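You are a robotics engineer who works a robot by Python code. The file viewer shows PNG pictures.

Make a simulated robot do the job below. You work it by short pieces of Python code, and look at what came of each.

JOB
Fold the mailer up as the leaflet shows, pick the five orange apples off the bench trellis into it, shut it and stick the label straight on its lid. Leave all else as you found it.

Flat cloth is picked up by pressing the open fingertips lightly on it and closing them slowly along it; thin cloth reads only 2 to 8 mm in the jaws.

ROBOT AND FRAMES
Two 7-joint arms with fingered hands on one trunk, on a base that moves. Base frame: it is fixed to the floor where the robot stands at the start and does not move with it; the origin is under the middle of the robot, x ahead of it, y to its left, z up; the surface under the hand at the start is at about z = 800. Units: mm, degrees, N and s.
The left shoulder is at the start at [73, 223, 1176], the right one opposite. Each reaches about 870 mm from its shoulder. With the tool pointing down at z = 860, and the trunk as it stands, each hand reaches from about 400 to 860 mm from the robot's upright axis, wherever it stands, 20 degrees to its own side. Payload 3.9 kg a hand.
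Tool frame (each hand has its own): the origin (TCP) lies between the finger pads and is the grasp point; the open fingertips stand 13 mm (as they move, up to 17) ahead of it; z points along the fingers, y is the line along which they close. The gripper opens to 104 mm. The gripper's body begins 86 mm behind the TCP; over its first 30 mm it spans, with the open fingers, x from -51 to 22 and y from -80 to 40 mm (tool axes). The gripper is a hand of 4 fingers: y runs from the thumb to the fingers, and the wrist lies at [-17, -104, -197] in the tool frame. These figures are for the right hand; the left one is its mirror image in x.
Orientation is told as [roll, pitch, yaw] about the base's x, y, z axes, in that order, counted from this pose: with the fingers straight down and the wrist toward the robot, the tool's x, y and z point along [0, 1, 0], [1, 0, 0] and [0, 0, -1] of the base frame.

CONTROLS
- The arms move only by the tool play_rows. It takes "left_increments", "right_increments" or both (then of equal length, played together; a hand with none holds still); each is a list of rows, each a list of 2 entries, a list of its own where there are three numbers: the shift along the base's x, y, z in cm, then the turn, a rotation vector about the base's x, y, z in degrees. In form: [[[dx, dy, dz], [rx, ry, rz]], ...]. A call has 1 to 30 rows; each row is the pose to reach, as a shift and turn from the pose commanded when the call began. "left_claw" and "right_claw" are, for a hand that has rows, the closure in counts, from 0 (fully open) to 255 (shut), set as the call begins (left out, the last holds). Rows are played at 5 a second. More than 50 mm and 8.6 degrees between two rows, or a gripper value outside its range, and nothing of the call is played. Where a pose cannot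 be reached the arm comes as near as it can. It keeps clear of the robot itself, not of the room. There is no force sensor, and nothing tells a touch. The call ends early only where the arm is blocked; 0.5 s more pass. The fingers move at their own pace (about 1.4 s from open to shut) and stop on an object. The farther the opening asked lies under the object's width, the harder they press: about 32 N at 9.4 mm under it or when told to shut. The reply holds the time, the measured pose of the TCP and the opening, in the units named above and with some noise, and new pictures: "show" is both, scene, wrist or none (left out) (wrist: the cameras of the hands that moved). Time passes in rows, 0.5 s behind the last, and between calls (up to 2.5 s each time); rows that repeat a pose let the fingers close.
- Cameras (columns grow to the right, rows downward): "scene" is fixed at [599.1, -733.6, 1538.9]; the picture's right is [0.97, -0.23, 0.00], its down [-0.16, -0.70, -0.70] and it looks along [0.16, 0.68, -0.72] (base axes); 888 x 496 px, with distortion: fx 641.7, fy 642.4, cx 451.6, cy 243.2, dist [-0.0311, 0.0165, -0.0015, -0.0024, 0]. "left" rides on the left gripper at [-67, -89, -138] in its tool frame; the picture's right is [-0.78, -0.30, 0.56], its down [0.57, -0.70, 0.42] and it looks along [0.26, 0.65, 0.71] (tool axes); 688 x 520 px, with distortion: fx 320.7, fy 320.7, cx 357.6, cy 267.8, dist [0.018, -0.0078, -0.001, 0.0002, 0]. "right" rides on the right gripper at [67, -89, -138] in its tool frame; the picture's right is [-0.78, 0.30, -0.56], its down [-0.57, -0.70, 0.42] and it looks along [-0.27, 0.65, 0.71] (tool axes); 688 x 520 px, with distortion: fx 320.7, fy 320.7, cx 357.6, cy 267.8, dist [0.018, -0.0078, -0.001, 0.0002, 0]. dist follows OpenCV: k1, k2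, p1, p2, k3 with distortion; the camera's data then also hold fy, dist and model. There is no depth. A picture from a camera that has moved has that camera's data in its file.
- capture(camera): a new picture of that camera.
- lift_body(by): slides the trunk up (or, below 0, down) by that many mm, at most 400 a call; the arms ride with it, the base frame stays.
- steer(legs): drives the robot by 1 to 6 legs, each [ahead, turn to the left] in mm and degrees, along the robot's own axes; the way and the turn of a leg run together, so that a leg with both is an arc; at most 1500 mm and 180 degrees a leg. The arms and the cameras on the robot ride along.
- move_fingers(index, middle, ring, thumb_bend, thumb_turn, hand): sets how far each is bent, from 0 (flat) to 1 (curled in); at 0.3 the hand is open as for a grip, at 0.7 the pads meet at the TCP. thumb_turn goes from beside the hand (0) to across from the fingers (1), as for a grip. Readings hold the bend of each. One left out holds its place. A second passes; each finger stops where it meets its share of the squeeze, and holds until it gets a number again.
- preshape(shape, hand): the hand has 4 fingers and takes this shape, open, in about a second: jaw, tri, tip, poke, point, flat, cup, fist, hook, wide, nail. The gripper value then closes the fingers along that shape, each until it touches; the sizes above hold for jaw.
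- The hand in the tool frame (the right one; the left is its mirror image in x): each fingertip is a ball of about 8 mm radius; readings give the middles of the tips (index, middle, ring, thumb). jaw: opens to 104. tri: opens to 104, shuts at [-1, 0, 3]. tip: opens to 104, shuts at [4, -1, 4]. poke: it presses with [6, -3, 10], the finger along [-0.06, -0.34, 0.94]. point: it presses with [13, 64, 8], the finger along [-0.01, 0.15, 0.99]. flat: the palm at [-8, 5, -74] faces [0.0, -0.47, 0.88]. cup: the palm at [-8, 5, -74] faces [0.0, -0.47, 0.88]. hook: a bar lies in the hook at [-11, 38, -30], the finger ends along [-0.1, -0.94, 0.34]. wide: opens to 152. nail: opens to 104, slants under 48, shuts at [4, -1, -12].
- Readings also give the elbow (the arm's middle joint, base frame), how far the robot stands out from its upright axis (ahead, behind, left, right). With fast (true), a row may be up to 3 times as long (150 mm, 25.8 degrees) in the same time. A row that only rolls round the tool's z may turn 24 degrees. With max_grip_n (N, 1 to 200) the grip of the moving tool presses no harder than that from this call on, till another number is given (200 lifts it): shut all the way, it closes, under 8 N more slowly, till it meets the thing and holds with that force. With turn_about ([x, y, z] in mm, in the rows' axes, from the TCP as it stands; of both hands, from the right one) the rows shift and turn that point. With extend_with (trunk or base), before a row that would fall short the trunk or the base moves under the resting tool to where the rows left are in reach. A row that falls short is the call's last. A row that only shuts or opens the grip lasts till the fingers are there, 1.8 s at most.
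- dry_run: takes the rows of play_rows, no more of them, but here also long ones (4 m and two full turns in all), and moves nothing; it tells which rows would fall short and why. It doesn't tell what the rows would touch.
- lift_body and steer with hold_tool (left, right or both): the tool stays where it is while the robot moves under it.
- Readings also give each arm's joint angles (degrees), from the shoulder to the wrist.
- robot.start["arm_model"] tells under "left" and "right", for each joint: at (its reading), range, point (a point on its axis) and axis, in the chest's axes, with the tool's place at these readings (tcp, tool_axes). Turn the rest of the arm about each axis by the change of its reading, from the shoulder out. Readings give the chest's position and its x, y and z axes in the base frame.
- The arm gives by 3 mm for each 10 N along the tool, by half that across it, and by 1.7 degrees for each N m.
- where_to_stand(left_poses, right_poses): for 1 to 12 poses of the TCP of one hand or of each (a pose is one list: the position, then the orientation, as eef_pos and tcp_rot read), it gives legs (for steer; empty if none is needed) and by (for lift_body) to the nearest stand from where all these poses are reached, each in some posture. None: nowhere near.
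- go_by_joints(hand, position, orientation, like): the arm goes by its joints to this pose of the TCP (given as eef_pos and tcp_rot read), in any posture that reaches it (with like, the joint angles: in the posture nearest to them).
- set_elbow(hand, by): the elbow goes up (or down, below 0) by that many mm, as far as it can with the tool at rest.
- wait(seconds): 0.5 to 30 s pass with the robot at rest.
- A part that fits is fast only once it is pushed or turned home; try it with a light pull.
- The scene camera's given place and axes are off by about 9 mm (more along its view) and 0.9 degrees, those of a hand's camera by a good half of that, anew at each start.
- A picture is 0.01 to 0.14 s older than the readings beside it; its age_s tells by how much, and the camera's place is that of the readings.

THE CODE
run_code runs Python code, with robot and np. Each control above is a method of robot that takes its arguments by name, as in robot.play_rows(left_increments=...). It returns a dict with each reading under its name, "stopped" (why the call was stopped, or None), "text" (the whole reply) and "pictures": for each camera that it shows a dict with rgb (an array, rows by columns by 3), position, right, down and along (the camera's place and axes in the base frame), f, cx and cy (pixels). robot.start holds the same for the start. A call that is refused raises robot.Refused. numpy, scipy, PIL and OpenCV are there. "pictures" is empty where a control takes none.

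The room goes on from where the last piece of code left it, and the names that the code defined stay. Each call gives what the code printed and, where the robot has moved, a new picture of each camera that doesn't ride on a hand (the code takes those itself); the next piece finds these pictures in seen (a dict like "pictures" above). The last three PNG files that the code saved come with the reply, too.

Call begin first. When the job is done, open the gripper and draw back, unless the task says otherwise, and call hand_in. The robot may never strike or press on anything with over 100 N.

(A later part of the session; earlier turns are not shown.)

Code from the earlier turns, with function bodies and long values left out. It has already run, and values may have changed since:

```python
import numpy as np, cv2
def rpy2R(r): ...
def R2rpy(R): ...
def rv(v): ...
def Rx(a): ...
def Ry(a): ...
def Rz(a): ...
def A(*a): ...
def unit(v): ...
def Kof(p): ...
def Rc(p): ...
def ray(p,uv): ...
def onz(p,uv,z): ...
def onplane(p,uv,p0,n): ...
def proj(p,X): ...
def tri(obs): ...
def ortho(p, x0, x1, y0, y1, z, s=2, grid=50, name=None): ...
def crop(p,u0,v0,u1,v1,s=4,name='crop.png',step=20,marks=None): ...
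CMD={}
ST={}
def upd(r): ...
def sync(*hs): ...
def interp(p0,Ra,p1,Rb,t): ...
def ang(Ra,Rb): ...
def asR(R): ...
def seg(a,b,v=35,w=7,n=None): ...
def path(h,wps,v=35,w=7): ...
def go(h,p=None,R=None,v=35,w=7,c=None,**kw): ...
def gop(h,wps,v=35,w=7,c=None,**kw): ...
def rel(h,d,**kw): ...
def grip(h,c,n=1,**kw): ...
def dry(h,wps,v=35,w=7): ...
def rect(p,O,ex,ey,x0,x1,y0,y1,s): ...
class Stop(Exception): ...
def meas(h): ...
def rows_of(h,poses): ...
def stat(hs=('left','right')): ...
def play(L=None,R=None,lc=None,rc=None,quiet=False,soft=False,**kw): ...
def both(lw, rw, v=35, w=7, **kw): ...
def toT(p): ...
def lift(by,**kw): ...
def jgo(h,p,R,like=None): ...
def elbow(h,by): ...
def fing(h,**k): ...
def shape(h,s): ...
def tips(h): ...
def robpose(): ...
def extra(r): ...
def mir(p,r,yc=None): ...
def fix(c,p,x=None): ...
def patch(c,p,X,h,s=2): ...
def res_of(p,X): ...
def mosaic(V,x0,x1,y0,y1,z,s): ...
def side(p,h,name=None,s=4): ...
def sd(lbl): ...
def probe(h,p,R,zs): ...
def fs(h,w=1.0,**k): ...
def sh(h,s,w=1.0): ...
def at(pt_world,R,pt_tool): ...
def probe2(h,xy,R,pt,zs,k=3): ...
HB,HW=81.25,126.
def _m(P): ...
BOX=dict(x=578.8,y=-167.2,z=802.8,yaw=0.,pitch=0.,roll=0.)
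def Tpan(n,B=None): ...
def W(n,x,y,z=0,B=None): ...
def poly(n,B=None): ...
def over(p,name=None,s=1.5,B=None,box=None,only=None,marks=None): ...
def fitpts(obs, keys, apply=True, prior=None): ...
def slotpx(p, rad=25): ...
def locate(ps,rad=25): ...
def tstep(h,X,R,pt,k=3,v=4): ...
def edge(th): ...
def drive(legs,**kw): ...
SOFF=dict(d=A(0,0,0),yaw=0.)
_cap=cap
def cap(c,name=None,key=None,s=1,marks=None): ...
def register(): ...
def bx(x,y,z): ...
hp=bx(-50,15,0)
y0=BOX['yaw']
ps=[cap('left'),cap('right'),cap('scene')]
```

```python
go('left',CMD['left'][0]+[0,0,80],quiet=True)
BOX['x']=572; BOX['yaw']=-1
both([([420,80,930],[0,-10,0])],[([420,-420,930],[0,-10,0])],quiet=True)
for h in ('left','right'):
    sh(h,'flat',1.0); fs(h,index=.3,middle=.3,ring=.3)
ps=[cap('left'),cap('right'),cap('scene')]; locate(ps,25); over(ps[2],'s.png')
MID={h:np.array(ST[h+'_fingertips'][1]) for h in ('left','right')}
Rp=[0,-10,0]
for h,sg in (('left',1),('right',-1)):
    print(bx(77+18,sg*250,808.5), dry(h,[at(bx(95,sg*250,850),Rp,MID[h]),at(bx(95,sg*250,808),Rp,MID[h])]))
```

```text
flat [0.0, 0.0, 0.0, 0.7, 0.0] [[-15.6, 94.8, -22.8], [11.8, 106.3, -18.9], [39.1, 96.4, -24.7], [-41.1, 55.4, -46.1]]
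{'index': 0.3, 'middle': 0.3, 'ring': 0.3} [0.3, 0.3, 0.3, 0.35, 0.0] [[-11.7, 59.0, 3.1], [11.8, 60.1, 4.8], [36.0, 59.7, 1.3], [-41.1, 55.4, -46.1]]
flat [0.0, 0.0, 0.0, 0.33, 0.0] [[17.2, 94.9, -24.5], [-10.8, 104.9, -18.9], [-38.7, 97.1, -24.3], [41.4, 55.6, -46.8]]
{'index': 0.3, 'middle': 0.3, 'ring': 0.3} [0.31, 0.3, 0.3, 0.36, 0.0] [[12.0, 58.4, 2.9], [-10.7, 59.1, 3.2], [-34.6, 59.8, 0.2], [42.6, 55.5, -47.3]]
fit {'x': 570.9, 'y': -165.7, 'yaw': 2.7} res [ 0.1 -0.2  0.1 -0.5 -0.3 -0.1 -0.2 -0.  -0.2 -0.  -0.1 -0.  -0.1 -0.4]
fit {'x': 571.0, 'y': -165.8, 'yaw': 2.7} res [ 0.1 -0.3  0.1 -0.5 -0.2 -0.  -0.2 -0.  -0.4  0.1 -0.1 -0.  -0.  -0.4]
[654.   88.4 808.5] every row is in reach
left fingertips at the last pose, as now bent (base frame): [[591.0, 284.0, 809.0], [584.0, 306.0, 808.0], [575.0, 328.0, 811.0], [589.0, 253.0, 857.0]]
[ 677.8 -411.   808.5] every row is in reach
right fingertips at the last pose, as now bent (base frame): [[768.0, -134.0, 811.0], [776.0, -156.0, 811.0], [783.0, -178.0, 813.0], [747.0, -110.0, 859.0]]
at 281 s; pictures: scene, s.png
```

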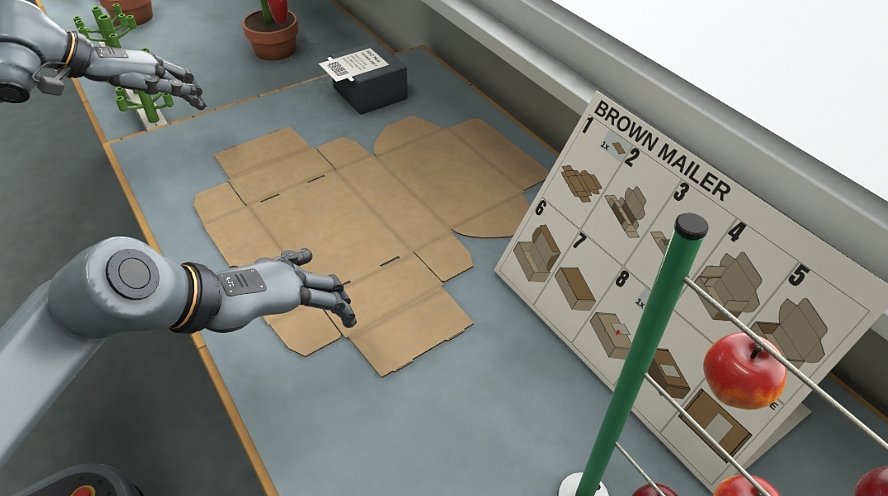

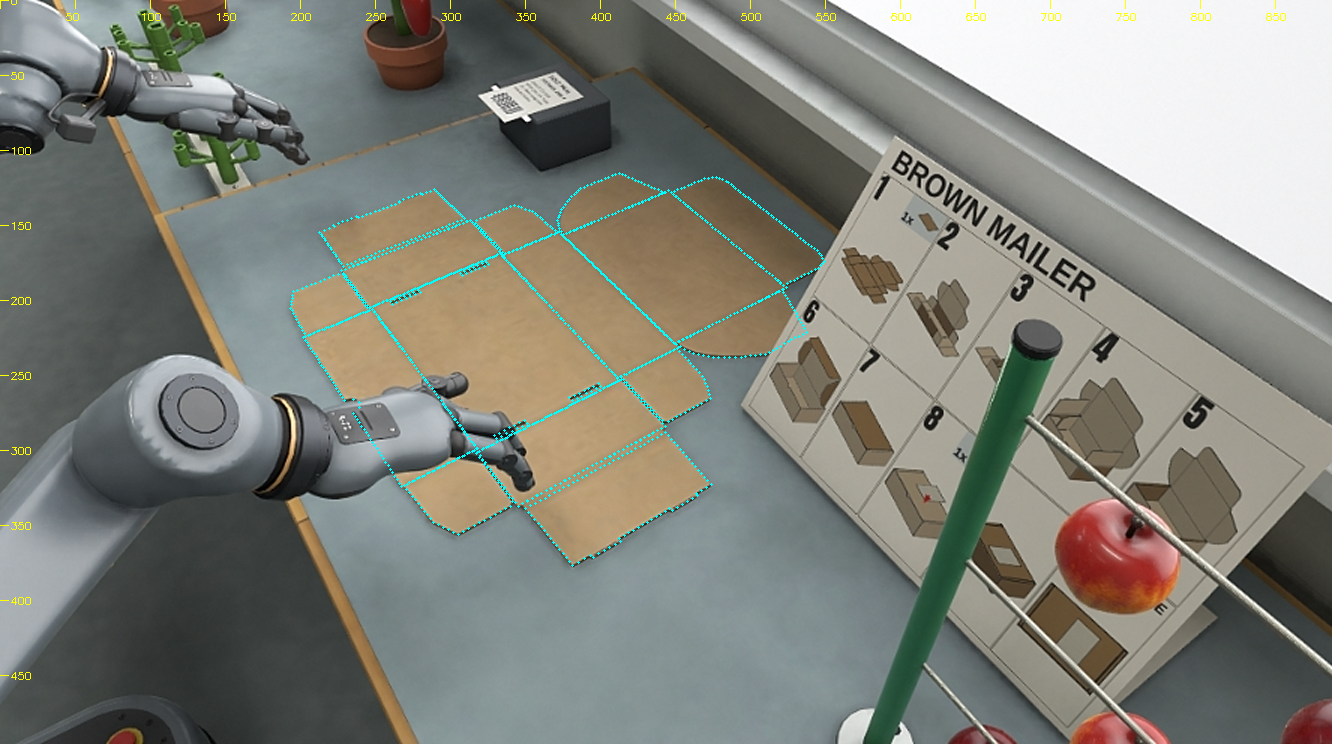

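```python
def two(Xl,Xr,Rl,Rr,pl,pr,**kw): return both([at(Xl,Rl,pl)],[at(Xr,Rr,pr)],**kw)
a,b=bx(93,250,0),bx(93,-250,0)
two([a[0],a[1],850],[b[0],b[1],850],Rp,Rp,MID['left'],MID['right'],quiet=True)
two([a[0],a[1],808.5],[b[0],b[1],807.5],Rp,Rp,MID['left'],MID['right'],v=8)
print(tips('left')[:3],tips('right')[:3])
two([508,a[1],808.5],[508,b[1],807.5],Rp,Rp,MID['left'],MID['right'],v=8)
two([512,a[1],870],[512,b[1],870],Rp,Rp,MID['left'],MID['right'],quiet=True)
BOX['x']=425; BOX['yaw']=0
ps=[cap('left'),cap('right'),cap('scene')]; locate(ps,25); over(ps[2],'s.png');
```

```text
L p=[591.2  77.1 801.4] rpy=[ -0.2 -10.    0.1] err=[-0.8  0.6 -1.4] aerr=0.2 gap=42.3 j=[29, 19, -25, 58, 8, -35, 30] elb=[112, 120, 1048] t=286.3
  R p=[ 614.9 -400.5  802.5] rpy=[  0.2 -10.2  -0.1] err=[-2.1 -0.1  2.1] aerr=0.3 gap=43.1 j=[37, 27, -45, 52, 13, -30, 48] elb=[151, -480, 1079] t=286.3
[[649.9  65.5 808.6]
 [651.2  89.  807.1]
 [650.2 113.2 810.4]] [[ 672.9 -388.6  810. ]
 [ 673.6 -411.3  809.8]
 [ 673.8 -435.2  812.8]]
  L p=[447.1  75.8 803.9] rpy=[ -0.  -10.6   0.1] err=[-0.9 -0.8  1.1] aerr=0.6 gap=42.3 j=[1, 24, -23, 94, -2, -43, 34] elb=[-30, 160, 1008] t=291.0
  R p=[ 447.1 -400.2  804. ] rpy=[  0.2 -10.4   0. ] err=[-2.1  0.3  3.6] aerr=0.4 gap=43.1 j=[7, 42, -40, 96, -5, -42, 60] elb=[4, -567, 1052] t=291.0
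few slots 0
few slots 0
at 292 s; pictures: scene, s.png
```

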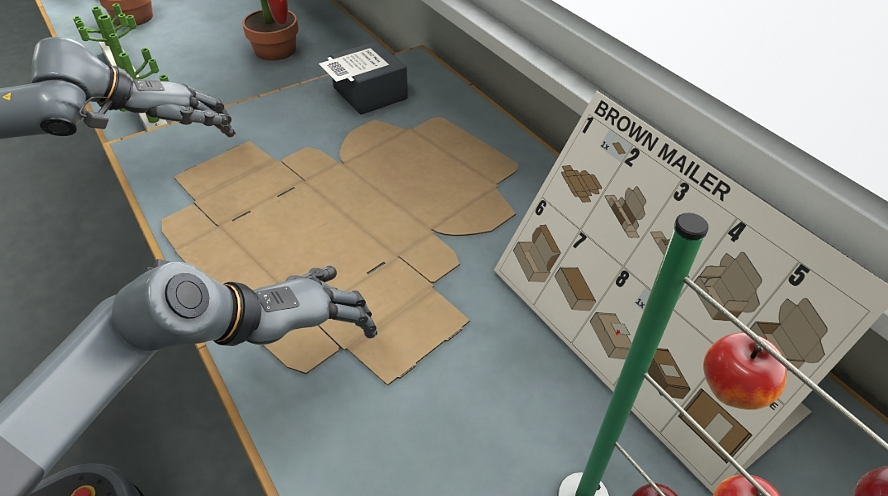

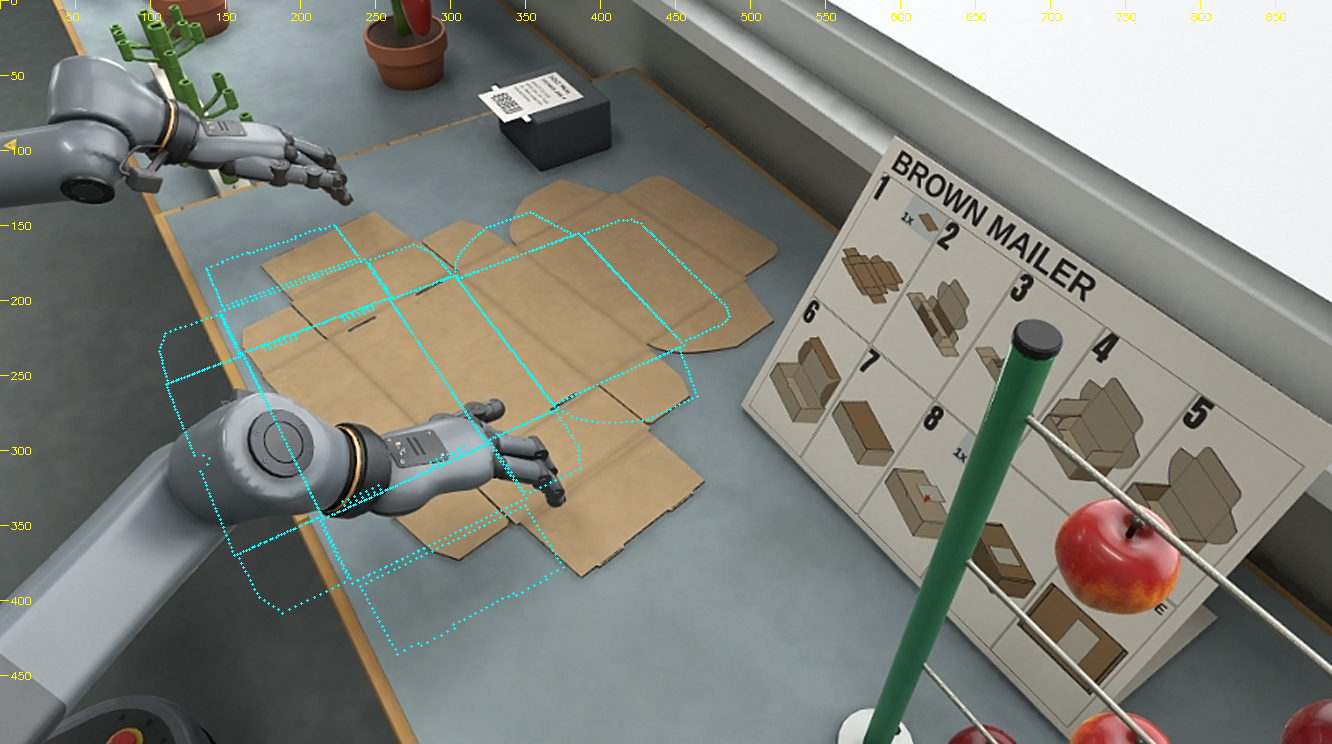

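```python
def resync(*hs):
    for h in (hs or ('left','right')):
        upd(robot.capture(camera=h)); e=meas(h)[0]-CMD[h][0]; print('resync',h,e)
        if np.linalg.norm(e)<5: CMD[h]=(CMD[h][0]+e*0.7,CMD[h][1])
resync()
sc=ps[2]
fitpts([(sc,'IR',(-76,-287.2),(388,384)),(sc,'IR',(76,-287.2),(469,321)),(sc,'IL',(-76,287.2),(175,177)),(sc,'IL',(76,287.2),(250,141))],['x','y','yaw'])
locate(ps,10); over(sc,'s.png')
a,b=bx(93,250,0),bx(93,-250,0); print(a,b)
```

```text
resync left [-0.2  0.3 -1.6]
resync right [-2.8  0.5  2.7]
fit {'x': 531.5, 'y': -175.2, 'yaw': 10.5} res [-0.5  0.9  1.3 -0.4 -1.  -0.8  0.2 -0.7]
fit {'x': 530.6, 'y': -174.0, 'yaw': 10.8} res [ 0.2 -0.9  0.6 -1.8 -1.4 -0.6 -1.3 -0.3 -0.3  0.   0.2 -0.3 -0.2 -0.3]
fit {'x': 530.7, 'y': -173.9, 'yaw': 10.7} res [ 0.2 -0.9  0.7 -1.7 -1.4 -0.6 -1.3 -0.4 -0.1 -0.1  0.2 -0.3 -0.2 -0.3]
[575.6  89.    0. ] [ 668.6 -402.3    0. ]
at 292 s; pictures: s.png
```

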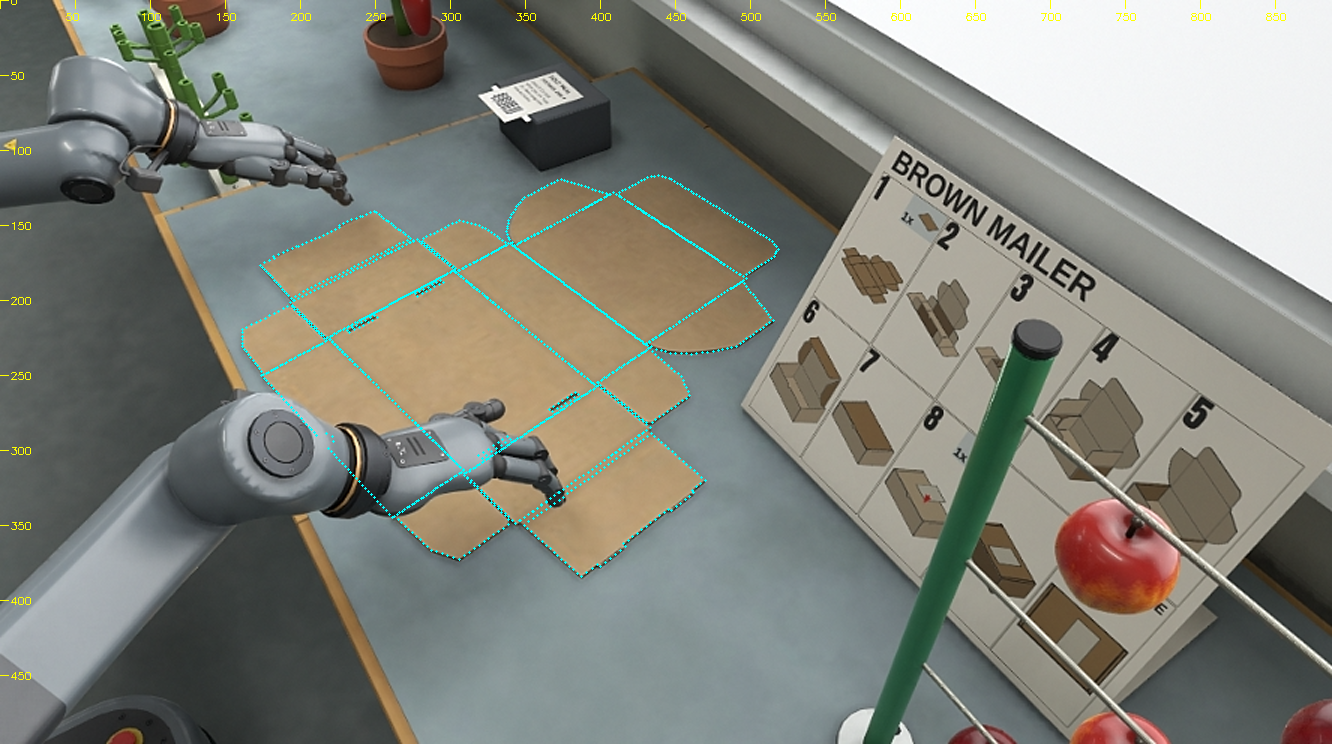

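```python
two([a[0],a[1],850],[b[0],b[1],850],[0,-10,8],[0,-10,8],MID['left'],MID['right'],quiet=True)
two([a[0],a[1],806],[b[0],b[1],806],[0,-10,8],[0,-10,8],MID['left'],MID['right'],v=8)
print(tips('left')[:3],tips('right')[:3])
two([a[0]-10,a[1]-3,806],[a[0]-10,b[1]-10,806],Rp,Rp,MID['left'],MID['right'],v=8)
cap('scene','a.png')
two([508,a[1]-3,806],[508,b[1]-10,806],Rp,Rp,MID['left'],MID['right'],v=8)
two([512,a[1],870],[512,b[1],870],Rp,Rp,MID['left'],MID['right'],quiet=True)
BOX['x']=425; BOX['yaw']=0
ps=[cap('left'),cap('right'),cap('scene')]; locate(ps,25); over(ps[2],'s.png');
```

```text
L p=[518.2  69.2 800.1] rpy=[ -0.1 -10.5   8. ] err=[ 0.4  0.3 -0.2] aerr=0.5 gap=42.2 j=[14, 18, -23, 77, -9, -44, 44] elb=[43, 125, 1009] t=296.4
  R p=[ 609.6 -400.5  800.3] rpy=[  0.  -10.4   7.8] err=[ 0.7 -0.7  1.4] aerr=0.4 gap=43.1 j=[37, 30, -48, 54, 24, -26, 36] elb=[152, -494, 1087] t=296.4
[[577.9  65.8 807.8]
 [576.1  88.9 806.5]
 [571.6 113.1 809.6]] [[ 665.4 -380.8  808. ]
 [ 670.6 -403.1  807.2]
 [ 672.6 -426.8  810.9]]
  L p=[506.3  75.4 801.5] rpy=[ -0.1 -10.4   0.1] err=[0.7 1.2 1.2] aerr=0.4 gap=42.3 j=[12, 23, -25, 81, 1, -40, 35] elb=[28, 155, 1017] t=299.5
  R p=[ 509.1 -402.3  801.5] rpy=[  0.1 -10.5   0.1] err=[ 2.2 -0.7  2.6] aerr=0.5 gap=42.6 j=[16, 36, -38, 83, 1, -39, 54] elb=[52, -539, 1047] t=299.5
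  L p=[447.5  75.7 799.5] rpy=[ -0.  -10.5   0. ] err=[-0.5  1.5 -0.8] aerr=0.5 gap=41.3 j=[1, 25, -24, 94, -3, -42, 36] elb=[-27, 163, 1008] t=301.6
  R p=[ 450.6 -402.   801.2] rpy=[  0.1 -10.4   0.1] err=[ 1.3 -0.5  2.3] aerr=0.4 gap=42.2 j=[6, 39, -37, 95, -4, -42, 57] elb=[3, -558, 1041] t=301.6
fit {'x': 425.2, 'y': -165.4, 'yaw': 0.8} res [ 0.7 -0.9 -0.5 -0.5 -0.2 -0.4 -0.3  0.4  0.   0.4]
fit {'x': 425.3, 'y': -165.4, 'yaw': 0.9} res [ 0.8 -0.9  0.  -0.8 -0.5 -0.3 -0.4  0.2 -0.   0.3]
at 303 s; pictures: scene, a.png, s.png
```

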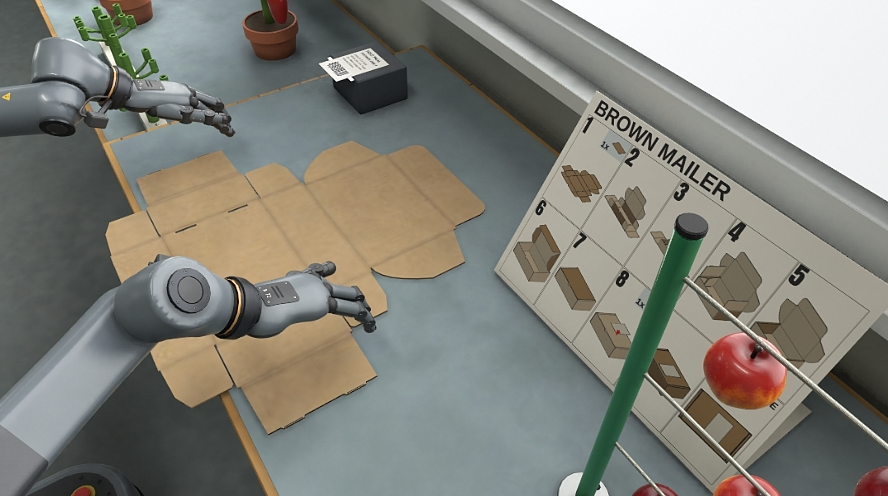

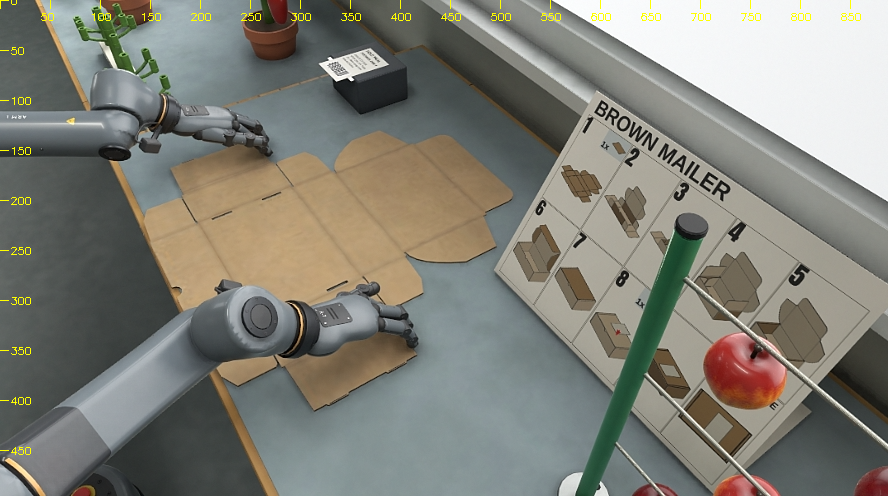

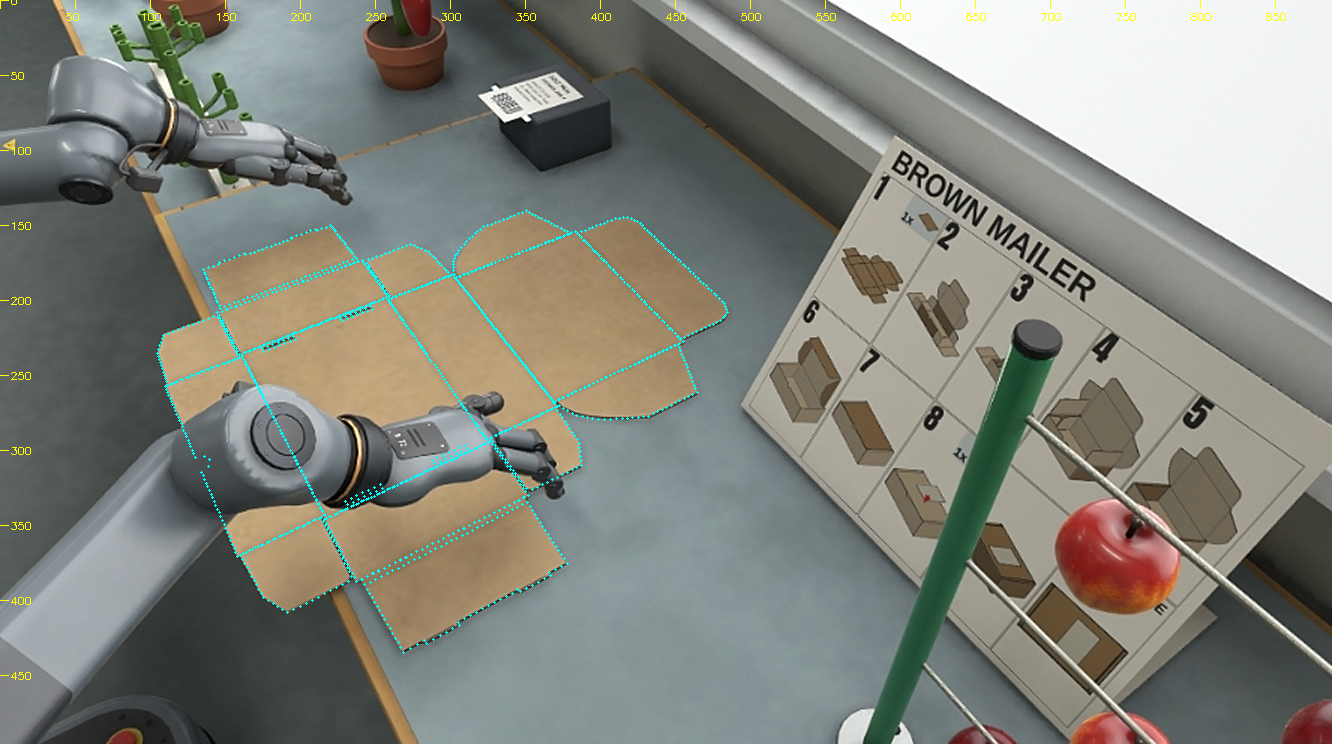

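```python
both([([440,0,930],[0,-5,-30])],[([330,-380,930],[0,-10,10])],quiet=True)
sh('left','jaw',1.5)
sh('right','nail',1.5); grip('right',140,quiet=True); upd(robot.wait(seconds=1)); fs('right',index=0.0,middle=0,ring=0,w=2)
TH_R=np.array(ST['right_fingertips'][3]); resync()
hp=bx(35,45,0); Rh=[0,-1.7,-80]
gop('left',[([hp[0],hp[1],880],Rh),([hp[0],hp[1],820],Rh)],quiet=True)
go('left',[hp[0],hp[1],809],v=4)
def onpan(n,x,y,off,**kw):
    B=dict(BOX); B.update(kw); return W(n,x,y,-1.4+off,B)
Rn=[0,-20,0]
P0=onpan('F',-HB-66,-70,-9,F=-12); print(P0)
w=[at([235,P0[1],880],Rn,TH_R),at([235,P0[1],P0[2]],Rn,TH_R),at(P0,Rn,TH_R)]
print(dry('right',w))
gop('right',w,v=20)
p=cap('right'); over(p,'r.png');
```

```text
jaw [0.31, 0.3, 0.3, 0.3, 0.97] [[-11.6, 58.0, 3.0], [11.4, 59.8, 3.8], [36.0, 59.7, 1.3], [-0.1, -59.5, 1.1]]
nail [0.32, 0.93, 0.95, 0.36, 0.98] [[12.8, 58.4, 3.1], [-11.3, -2.6, -45.1], [-30.1, -6.7, -53.9], [0.2, -60.6, 1.1]]
{'index': 0.0, 'middle': 0, 'ring': 0} [0.01, 0.19, 0.22, 0.4, 1.0] [[15.8, 95.4, -23.7], [-10.8, 78.6, -6.7], [-36.3, 71.9, -11.5], [1.0, -32.4, -13.1]]
resync left [ 1.1  0.3 -1.4]
resync right [ 1.5 -1.3  0.3]
  L p=[ 458.6 -119.5  814.3] rpy=[  0.1  -2.  -80.2] err=[-1.1  0.3  5.3] aerr=0.4 gap=103.6 j=[38, 26, -45, 73, 74, -58, -52] elb=[145, 140, 1082] t=319.7
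[ 282.5 -237.5  778.9]
every row is in reach
right fingertips at the last pose, as now bent (base frame): [[449.0, -73.0, 833.0], [470.0, -94.0, 832.0], [470.0, -124.0, 833.0], [346.0, -126.0, 779.0]]
  R p=[ 316.1 -237.2  778.2] rpy=[ -0.2 -20.    0.3] err=[-1.3  1.3  0.5] aerr=0.3 gap=113.7 j=[-9, 26, -52, 98, -52, -49, 84] elb=[-80, -497, 1006] t=323.8
at 324 s; pictures: scene, r.png
```

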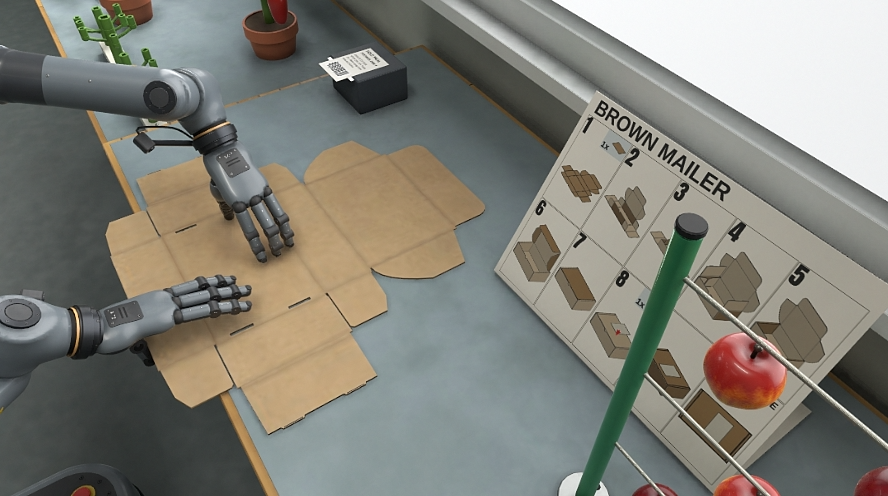

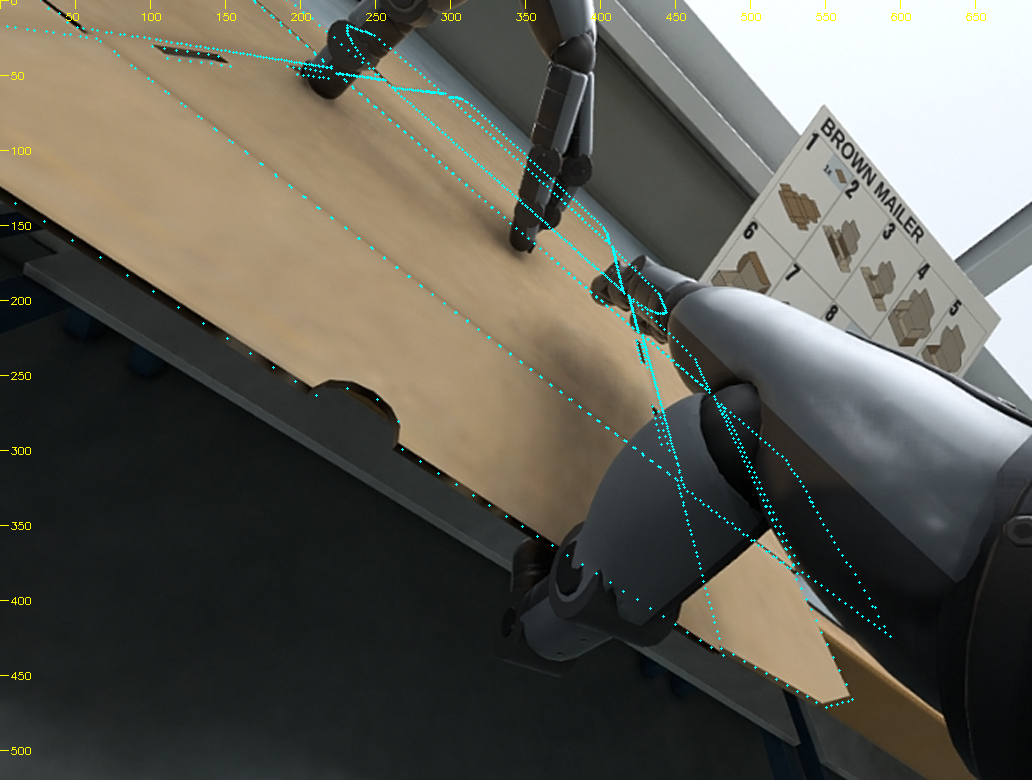

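```python
print(ST['right_fingertips'])
for th in (-4,0,5,10,20,30,45,60,75,90):
    tstep('right',onpan('F',-HB-66,-70,-9,F=th),Rn,TH_R,v=8); print('   ',th,ST['right_fingertips'][3],R2rpy(meas('right')[1]))
BOX['F']=90
p=cap('right'); over(p,'r.png'); p=cap('left'); over(p,'l.png');
```

```text
[[17.1, 94.9, -24.7], [-11.3, 106.5, -18.5], [-38.0, 97.5, -23.7], [1.0, -32.4, -13.1]]
[ 280.  -237.6  787.8] err [-1.3  0.5  0. ] tip [ 278.6 -237.2  787.8] other [ 458.6 -119.5  814.4]
    -4 [1.0, -32.4, -13.1] [ -0.2 -20.    0.3]
[ 279.2 -237.6  792.4] err [-1.  -0.2 -0.4] tip [ 278.2 -237.9  792. ] other [ 458.5 -119.6  814.4]
    0 [1.0, -32.4, -13.1] [ -0.2 -20.    0.3]
[ 278.6 -237.6  798.2] err [-1.2 -0.2  1.1] tip [ 277.4 -238.   799.3] other [ 458.6 -119.7  814.4]
    5 [1.0, -32.4, -13.1] [ -0.2 -20.1   0.3]
[ 278.6 -237.6  804. ] err [-1.5 -0.2  0.3] tip [ 277.9 -238.9  803.8] other [ 459.2 -120.3  813.7]
    10 [0.0, -31.7, -12.3] [ -0.1 -20.    0.2]
[ 280.  -237.6  815.5] err [-2.   0.2 -0.6] tip [ 278.9 -238.5  814.4] other [ 459.9 -120.2  815.8]
    20 [0.0, -31.7, -12.3] [ -0.2 -20.    0.2]
[ 283.4 -237.5  826.6] err [-2.4 -0.7 -1. ] tip [ 280.6 -238.7  824.6] other [ 460.  -121.1  816.1]
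    30 [0.6, -33.1, -12.3] [ -0.1 -20.1   0.2]
[ 292.  -237.4  841.8] err [-3.5 -1.1 -0.5] tip [ 288.1 -238.9  840.2] other [ 461.1 -120.7  817.3]
    45 [0.6, -33.1, -12.3] [ -0.2 -20.1   0.2]
[ 304.2 -237.2  854.2] err [-2.4 -1.  -0.7] tip [ 301.2 -240.6  852.2] other [ 461.6 -121.9  818.5]
    60 [-1.2, -33.3, -12.2] [ -0.2 -20.2   0.5]
[ 319.2 -237.   863. ] err [-2.5 -1.1 -0.6] tip [ 316.2 -240.6  861.1] other [ 461.1 -120.6  818.8]
    75 [-1.2, -33.3, -12.2] [ -0.1 -20.1   0.5]
[ 335.9 -236.7  867.6] err [-1.8 -0.3  0. ] tip [ 333.6 -239.4  866.4] other [ 460.2 -121.1  816.2]
    90 [-1.2, -33.3, -12.2] [ -0.1 -20.1   0.4]
at 333 s; pictures: scene, r.png, l.png
```

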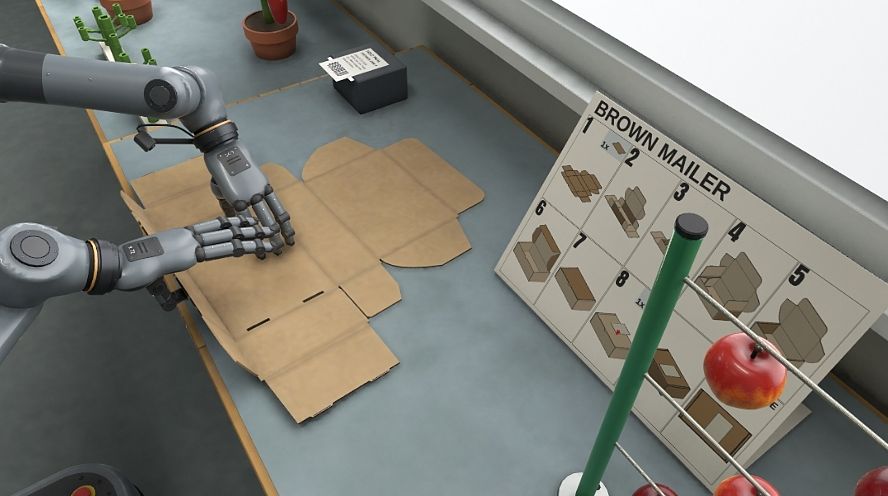

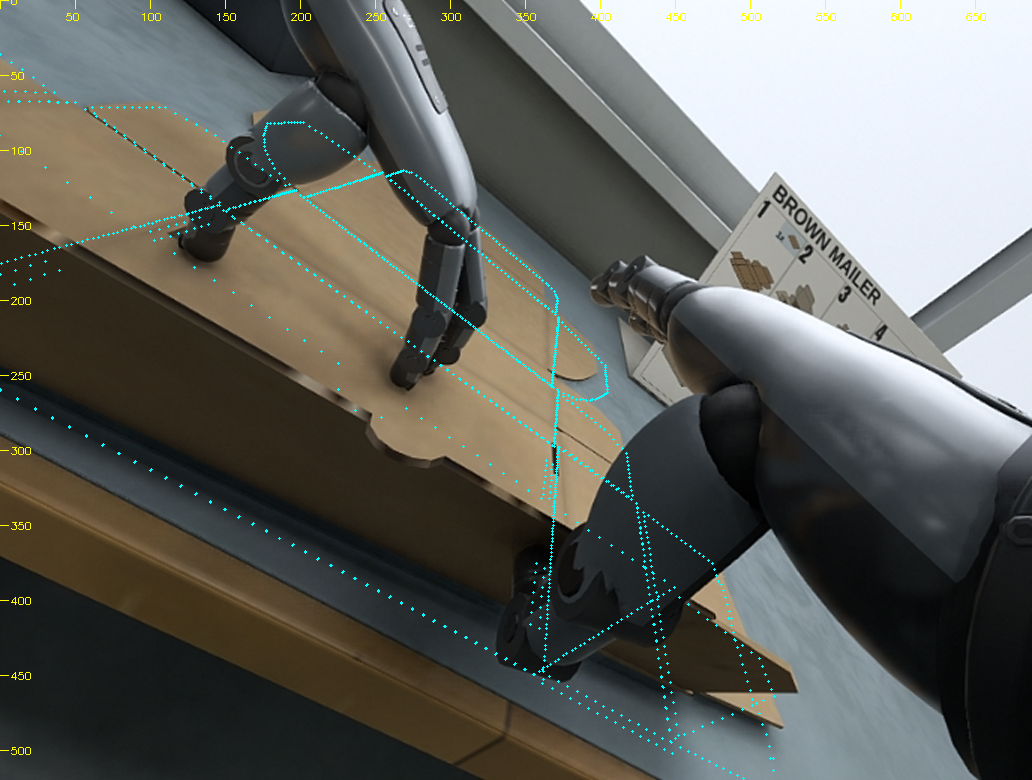

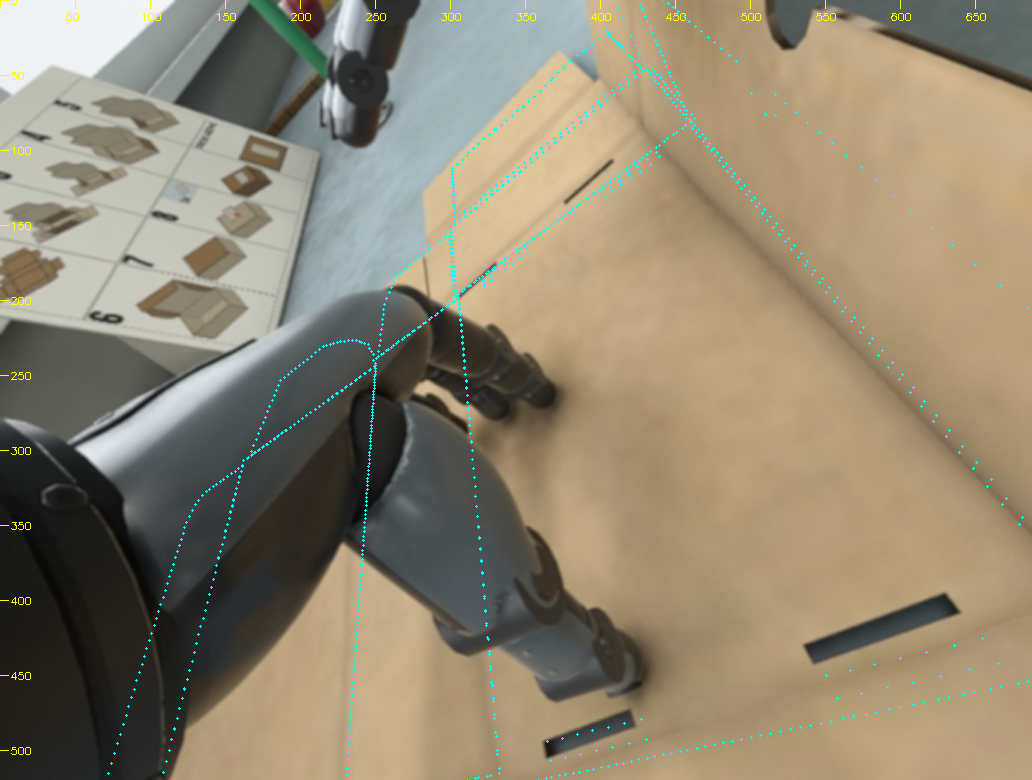

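```python
pa=[cap('left'),cap('right'),cap('scene')]
B0=dict(BOX); BOX['x']+=12; BOX['yaw']+=3
o=sum([slotpx(p,25) for p in pa],[]); print(len(o)); fitpts(o,['x','y','z','yaw','pitch'])
fitpts([(pa[1],'F',(-159.7,11),(248,274)),(pa[1],'F',(-159.7,-11),(294,306))],['F'])
go('right',*at([270,-237,850],Rn,TH_R),v=8,quiet=True)
go('right',*at([240,-237,880],Rn,TH_R),quiet=True)
BOX.update(z=802.8,pitch=0,F=45)
ps=[cap('left'),cap('right'),cap('scene')]; locate(ps,20); over(ps[1],'r.png'); over(ps[2],'s.png');
```

```text
7
fit {'x': 435.9, 'y': -170.1, 'z': 807.1, 'yaw': 5.5, 'pitch': 2.5} res [-0.8  0.5 -0.1 -1.   1.2  0.2 -0.   0.7 -0.7 -0.4 -1.1 -0.2 -0.8 -0.5]
fit {'F': 68.3} res [-3.   1.  -0.2 -2.9]
fit {'x': 438.4, 'y': -172.1, 'yaw': 6.1} res [-0.2  0.  -0.3  0.1 -0.2  0.9 -0.   0.8 -1.3  0.8 -0.3  0.5 -0.3  3.2  0.2 -0.1  0.8 -0.1]
fit {'x': 438.6, 'y': -172.3, 'yaw': 6.1} res [-0.2  0.  -0.1  0.4 -0.5  1.1 -0.1  0.5 -0.8  1.1 -0.3  0.6 -0.3  3.3  0.4  0.1  0.7 -0.1]
at 339 s; pictures: scene, r.png, s.png
```

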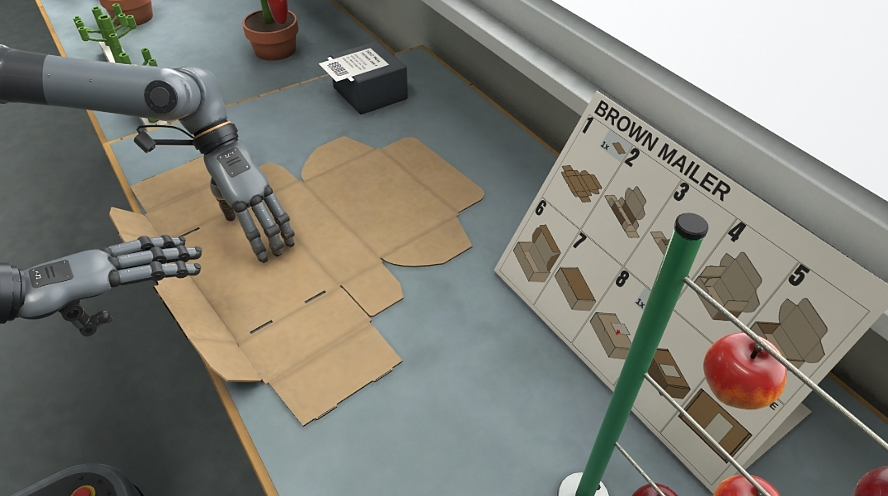

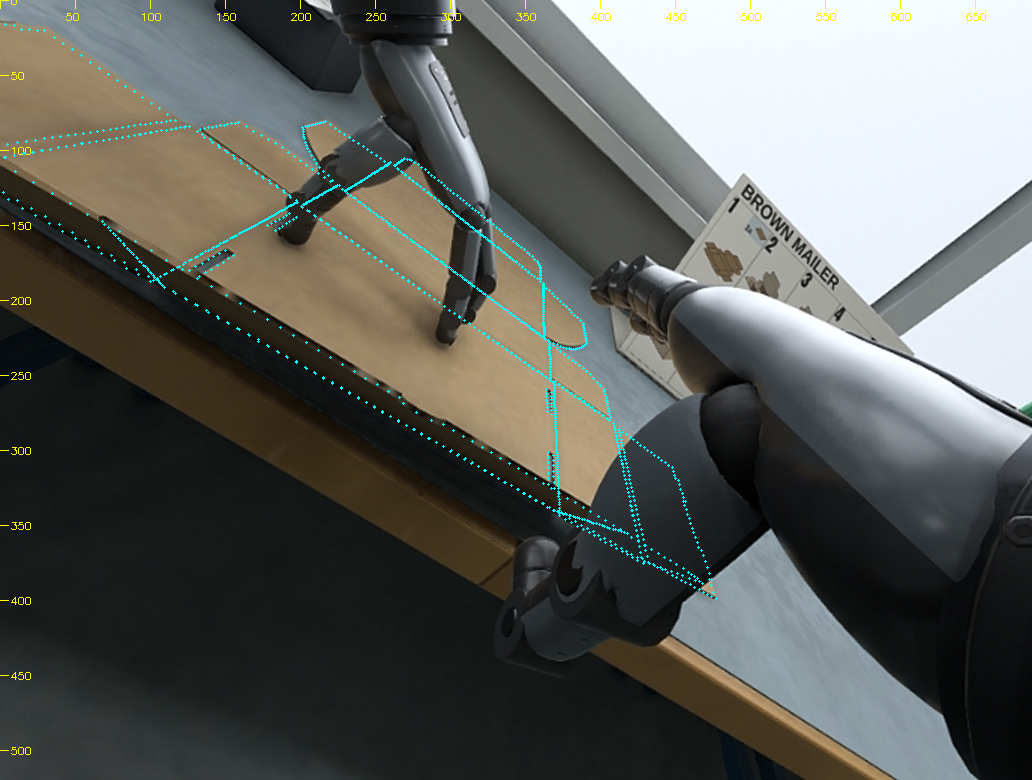

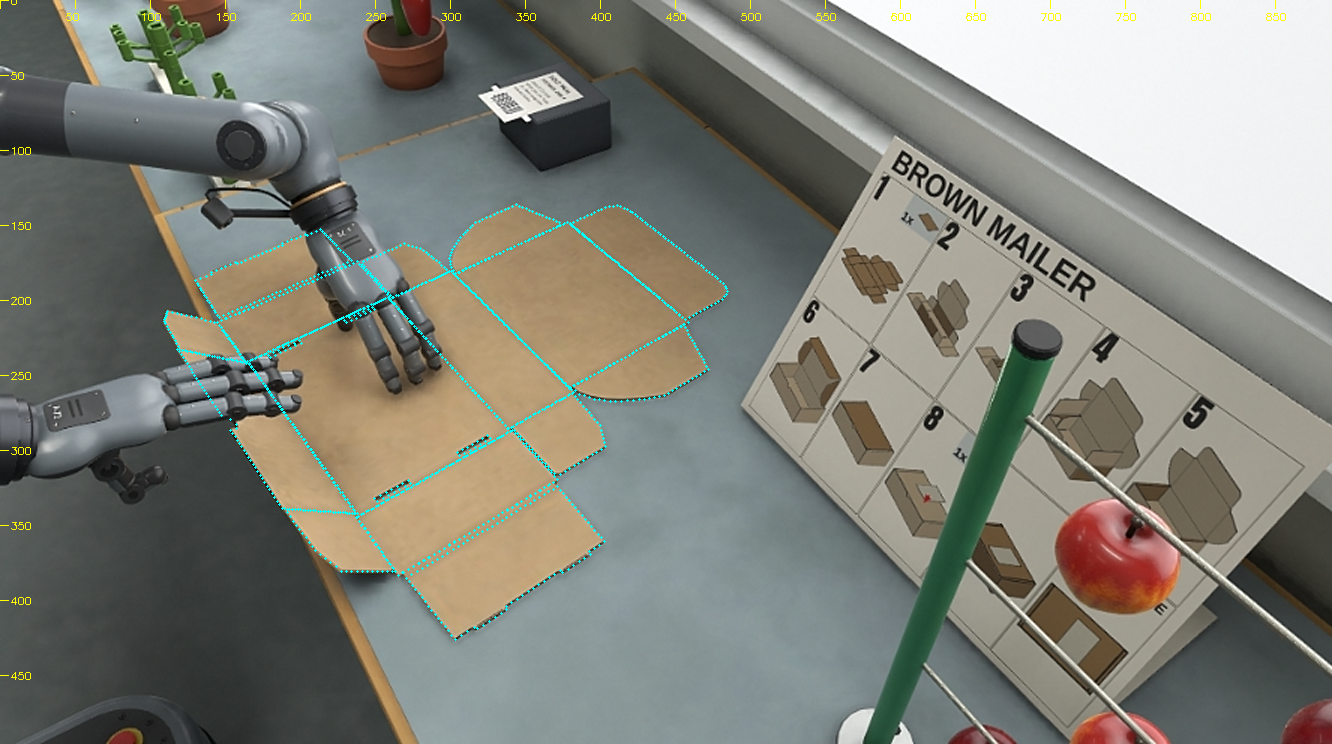

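```python
def Rb(r): return Rz(BOX['yaw'])@rpy2R(r)
BOX['F']=48
rel('left',[0,0,25],quiet=True)
hp=bx(5,0,0); Rh=Rb([0,-1.7,-85])
gop('left',[([hp[0],hp[1],835],Rh),([hp[0],hp[1],820],Rh)],quiet=True)
go('left',[hp[0],hp[1],807],v=4)
go('right',*at([180,-200,880],Rn,TH_R),quiet=True)
sh('right','flat',1.5)
MF=np.array(ST['right_fingertips'][1]); Rf=Rb([0,-17,12])
P0=onpan('F',-HB-56,0,-9,F=35); print(P0)
w=[at(P0+[-45,0,10],Rf,MF),at(P0,Rf,MF)]
print(dry('right',w))
```

```text
L p=[ 443.5 -172.4  811.9] rpy=[  0.1  -2.1 -78.7] err=[-0.1 -0.6  4.9] aerr=0.5 gap=93.1 j=[38, 22, -48, 76, 68, -56, -43] elb=[143, 124, 1072] t=344.3
flat [0.01, 0.0, 0.0, 0.33, 0.0] [[17.1, 94.9, -24.7], [-11.3, 106.5, -18.5], [-38.0, 97.5, -23.7], [41.9, 55.2, -46.9]]
[ 306.9 -186.3  826.2]
every row is in reach
right fingertips at the last pose, as now bent (base frame): [[324.0, -56.0, 828.0], [350.0, -70.0, 827.0], [360.0, -99.0, 829.0], [274.0, -63.0, 839.0]]
at 349 s; pictures: scene
```

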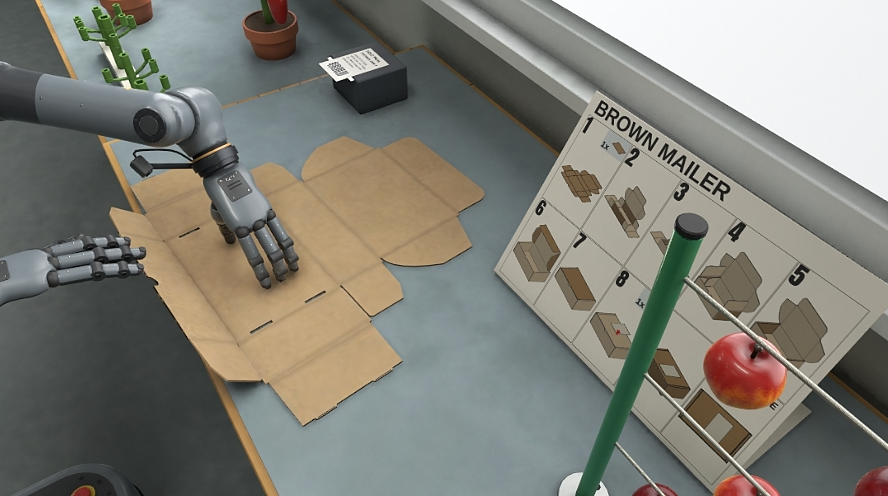

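```python
gop('right',w,v=15)
def arc(h,n,x,y,off,key,angs,R,pt,v=8,**kw):
    wp=[at(onpan(n,x,y,off,**{key:a},**kw),R(a) if callable(R) else R,pt) for a in angs]
    return gop(h,wp,v=v)
arc('right','F',-HB-56,0,-9,'F',np.arange(40,91,5),Rf,MF)
BOX['F']=90
ps=[cap('left'),cap('right'),cap('scene')]; locate(ps,15); 
arc('right','F',-HB-56,0,-9,'F',np.arange(90,116,5),Rf,MF)
BOX['F']=115
ps=[cap('left'),cap('right'),cap('scene')]; locate(ps,15); over(ps[0],'l.png'); over(ps[2],'s.png');
```

```text
R p=[ 210.6 -205.4  777.4] rpy=[ -0.  -17.2  18.2] err=[-1.1  0.1  0. ] aerr=0.2 gap=95.8 j=[-14, 38, -62, 109, -55, -42, 82] elb=[-112, -549, 1034] t=354.2
  R p=[ 252.1 -201.8  808.7] rpy=[  0.  -17.1  18.2] err=[-1.4 -0.7 -0.1] aerr=0.2 gap=95.8 j=[-9, 37, -61, 112, -43, -45, 73] elb=[-87, -541, 1032] t=356.9
fit {'x': 438.5, 'y': -172.0, 'yaw': 6.7} res [-0.4 -0.6  0.2 -0.1 -0.9 -0.2  0.2 -0.5]
fit {'x': 438.5, 'y': -172.0, 'yaw': 6.7} res [-0.5 -0.3  0.1 -0.2 -0.8 -0.   0.  -0.2]
  R p=[ 274.8 -198.1  808.3] rpy=[ -0.1 -17.7  18.4] err=[-3.1  0.7  0.9] aerr=0.8 gap=95.8 j=[-5, 36, -61, 110, -41, -45, 73] elb=[-63, -540, 1024] t=358.9
few slots 1
few slots 1
at 359 s; pictures: scene, l.png, s.png
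```

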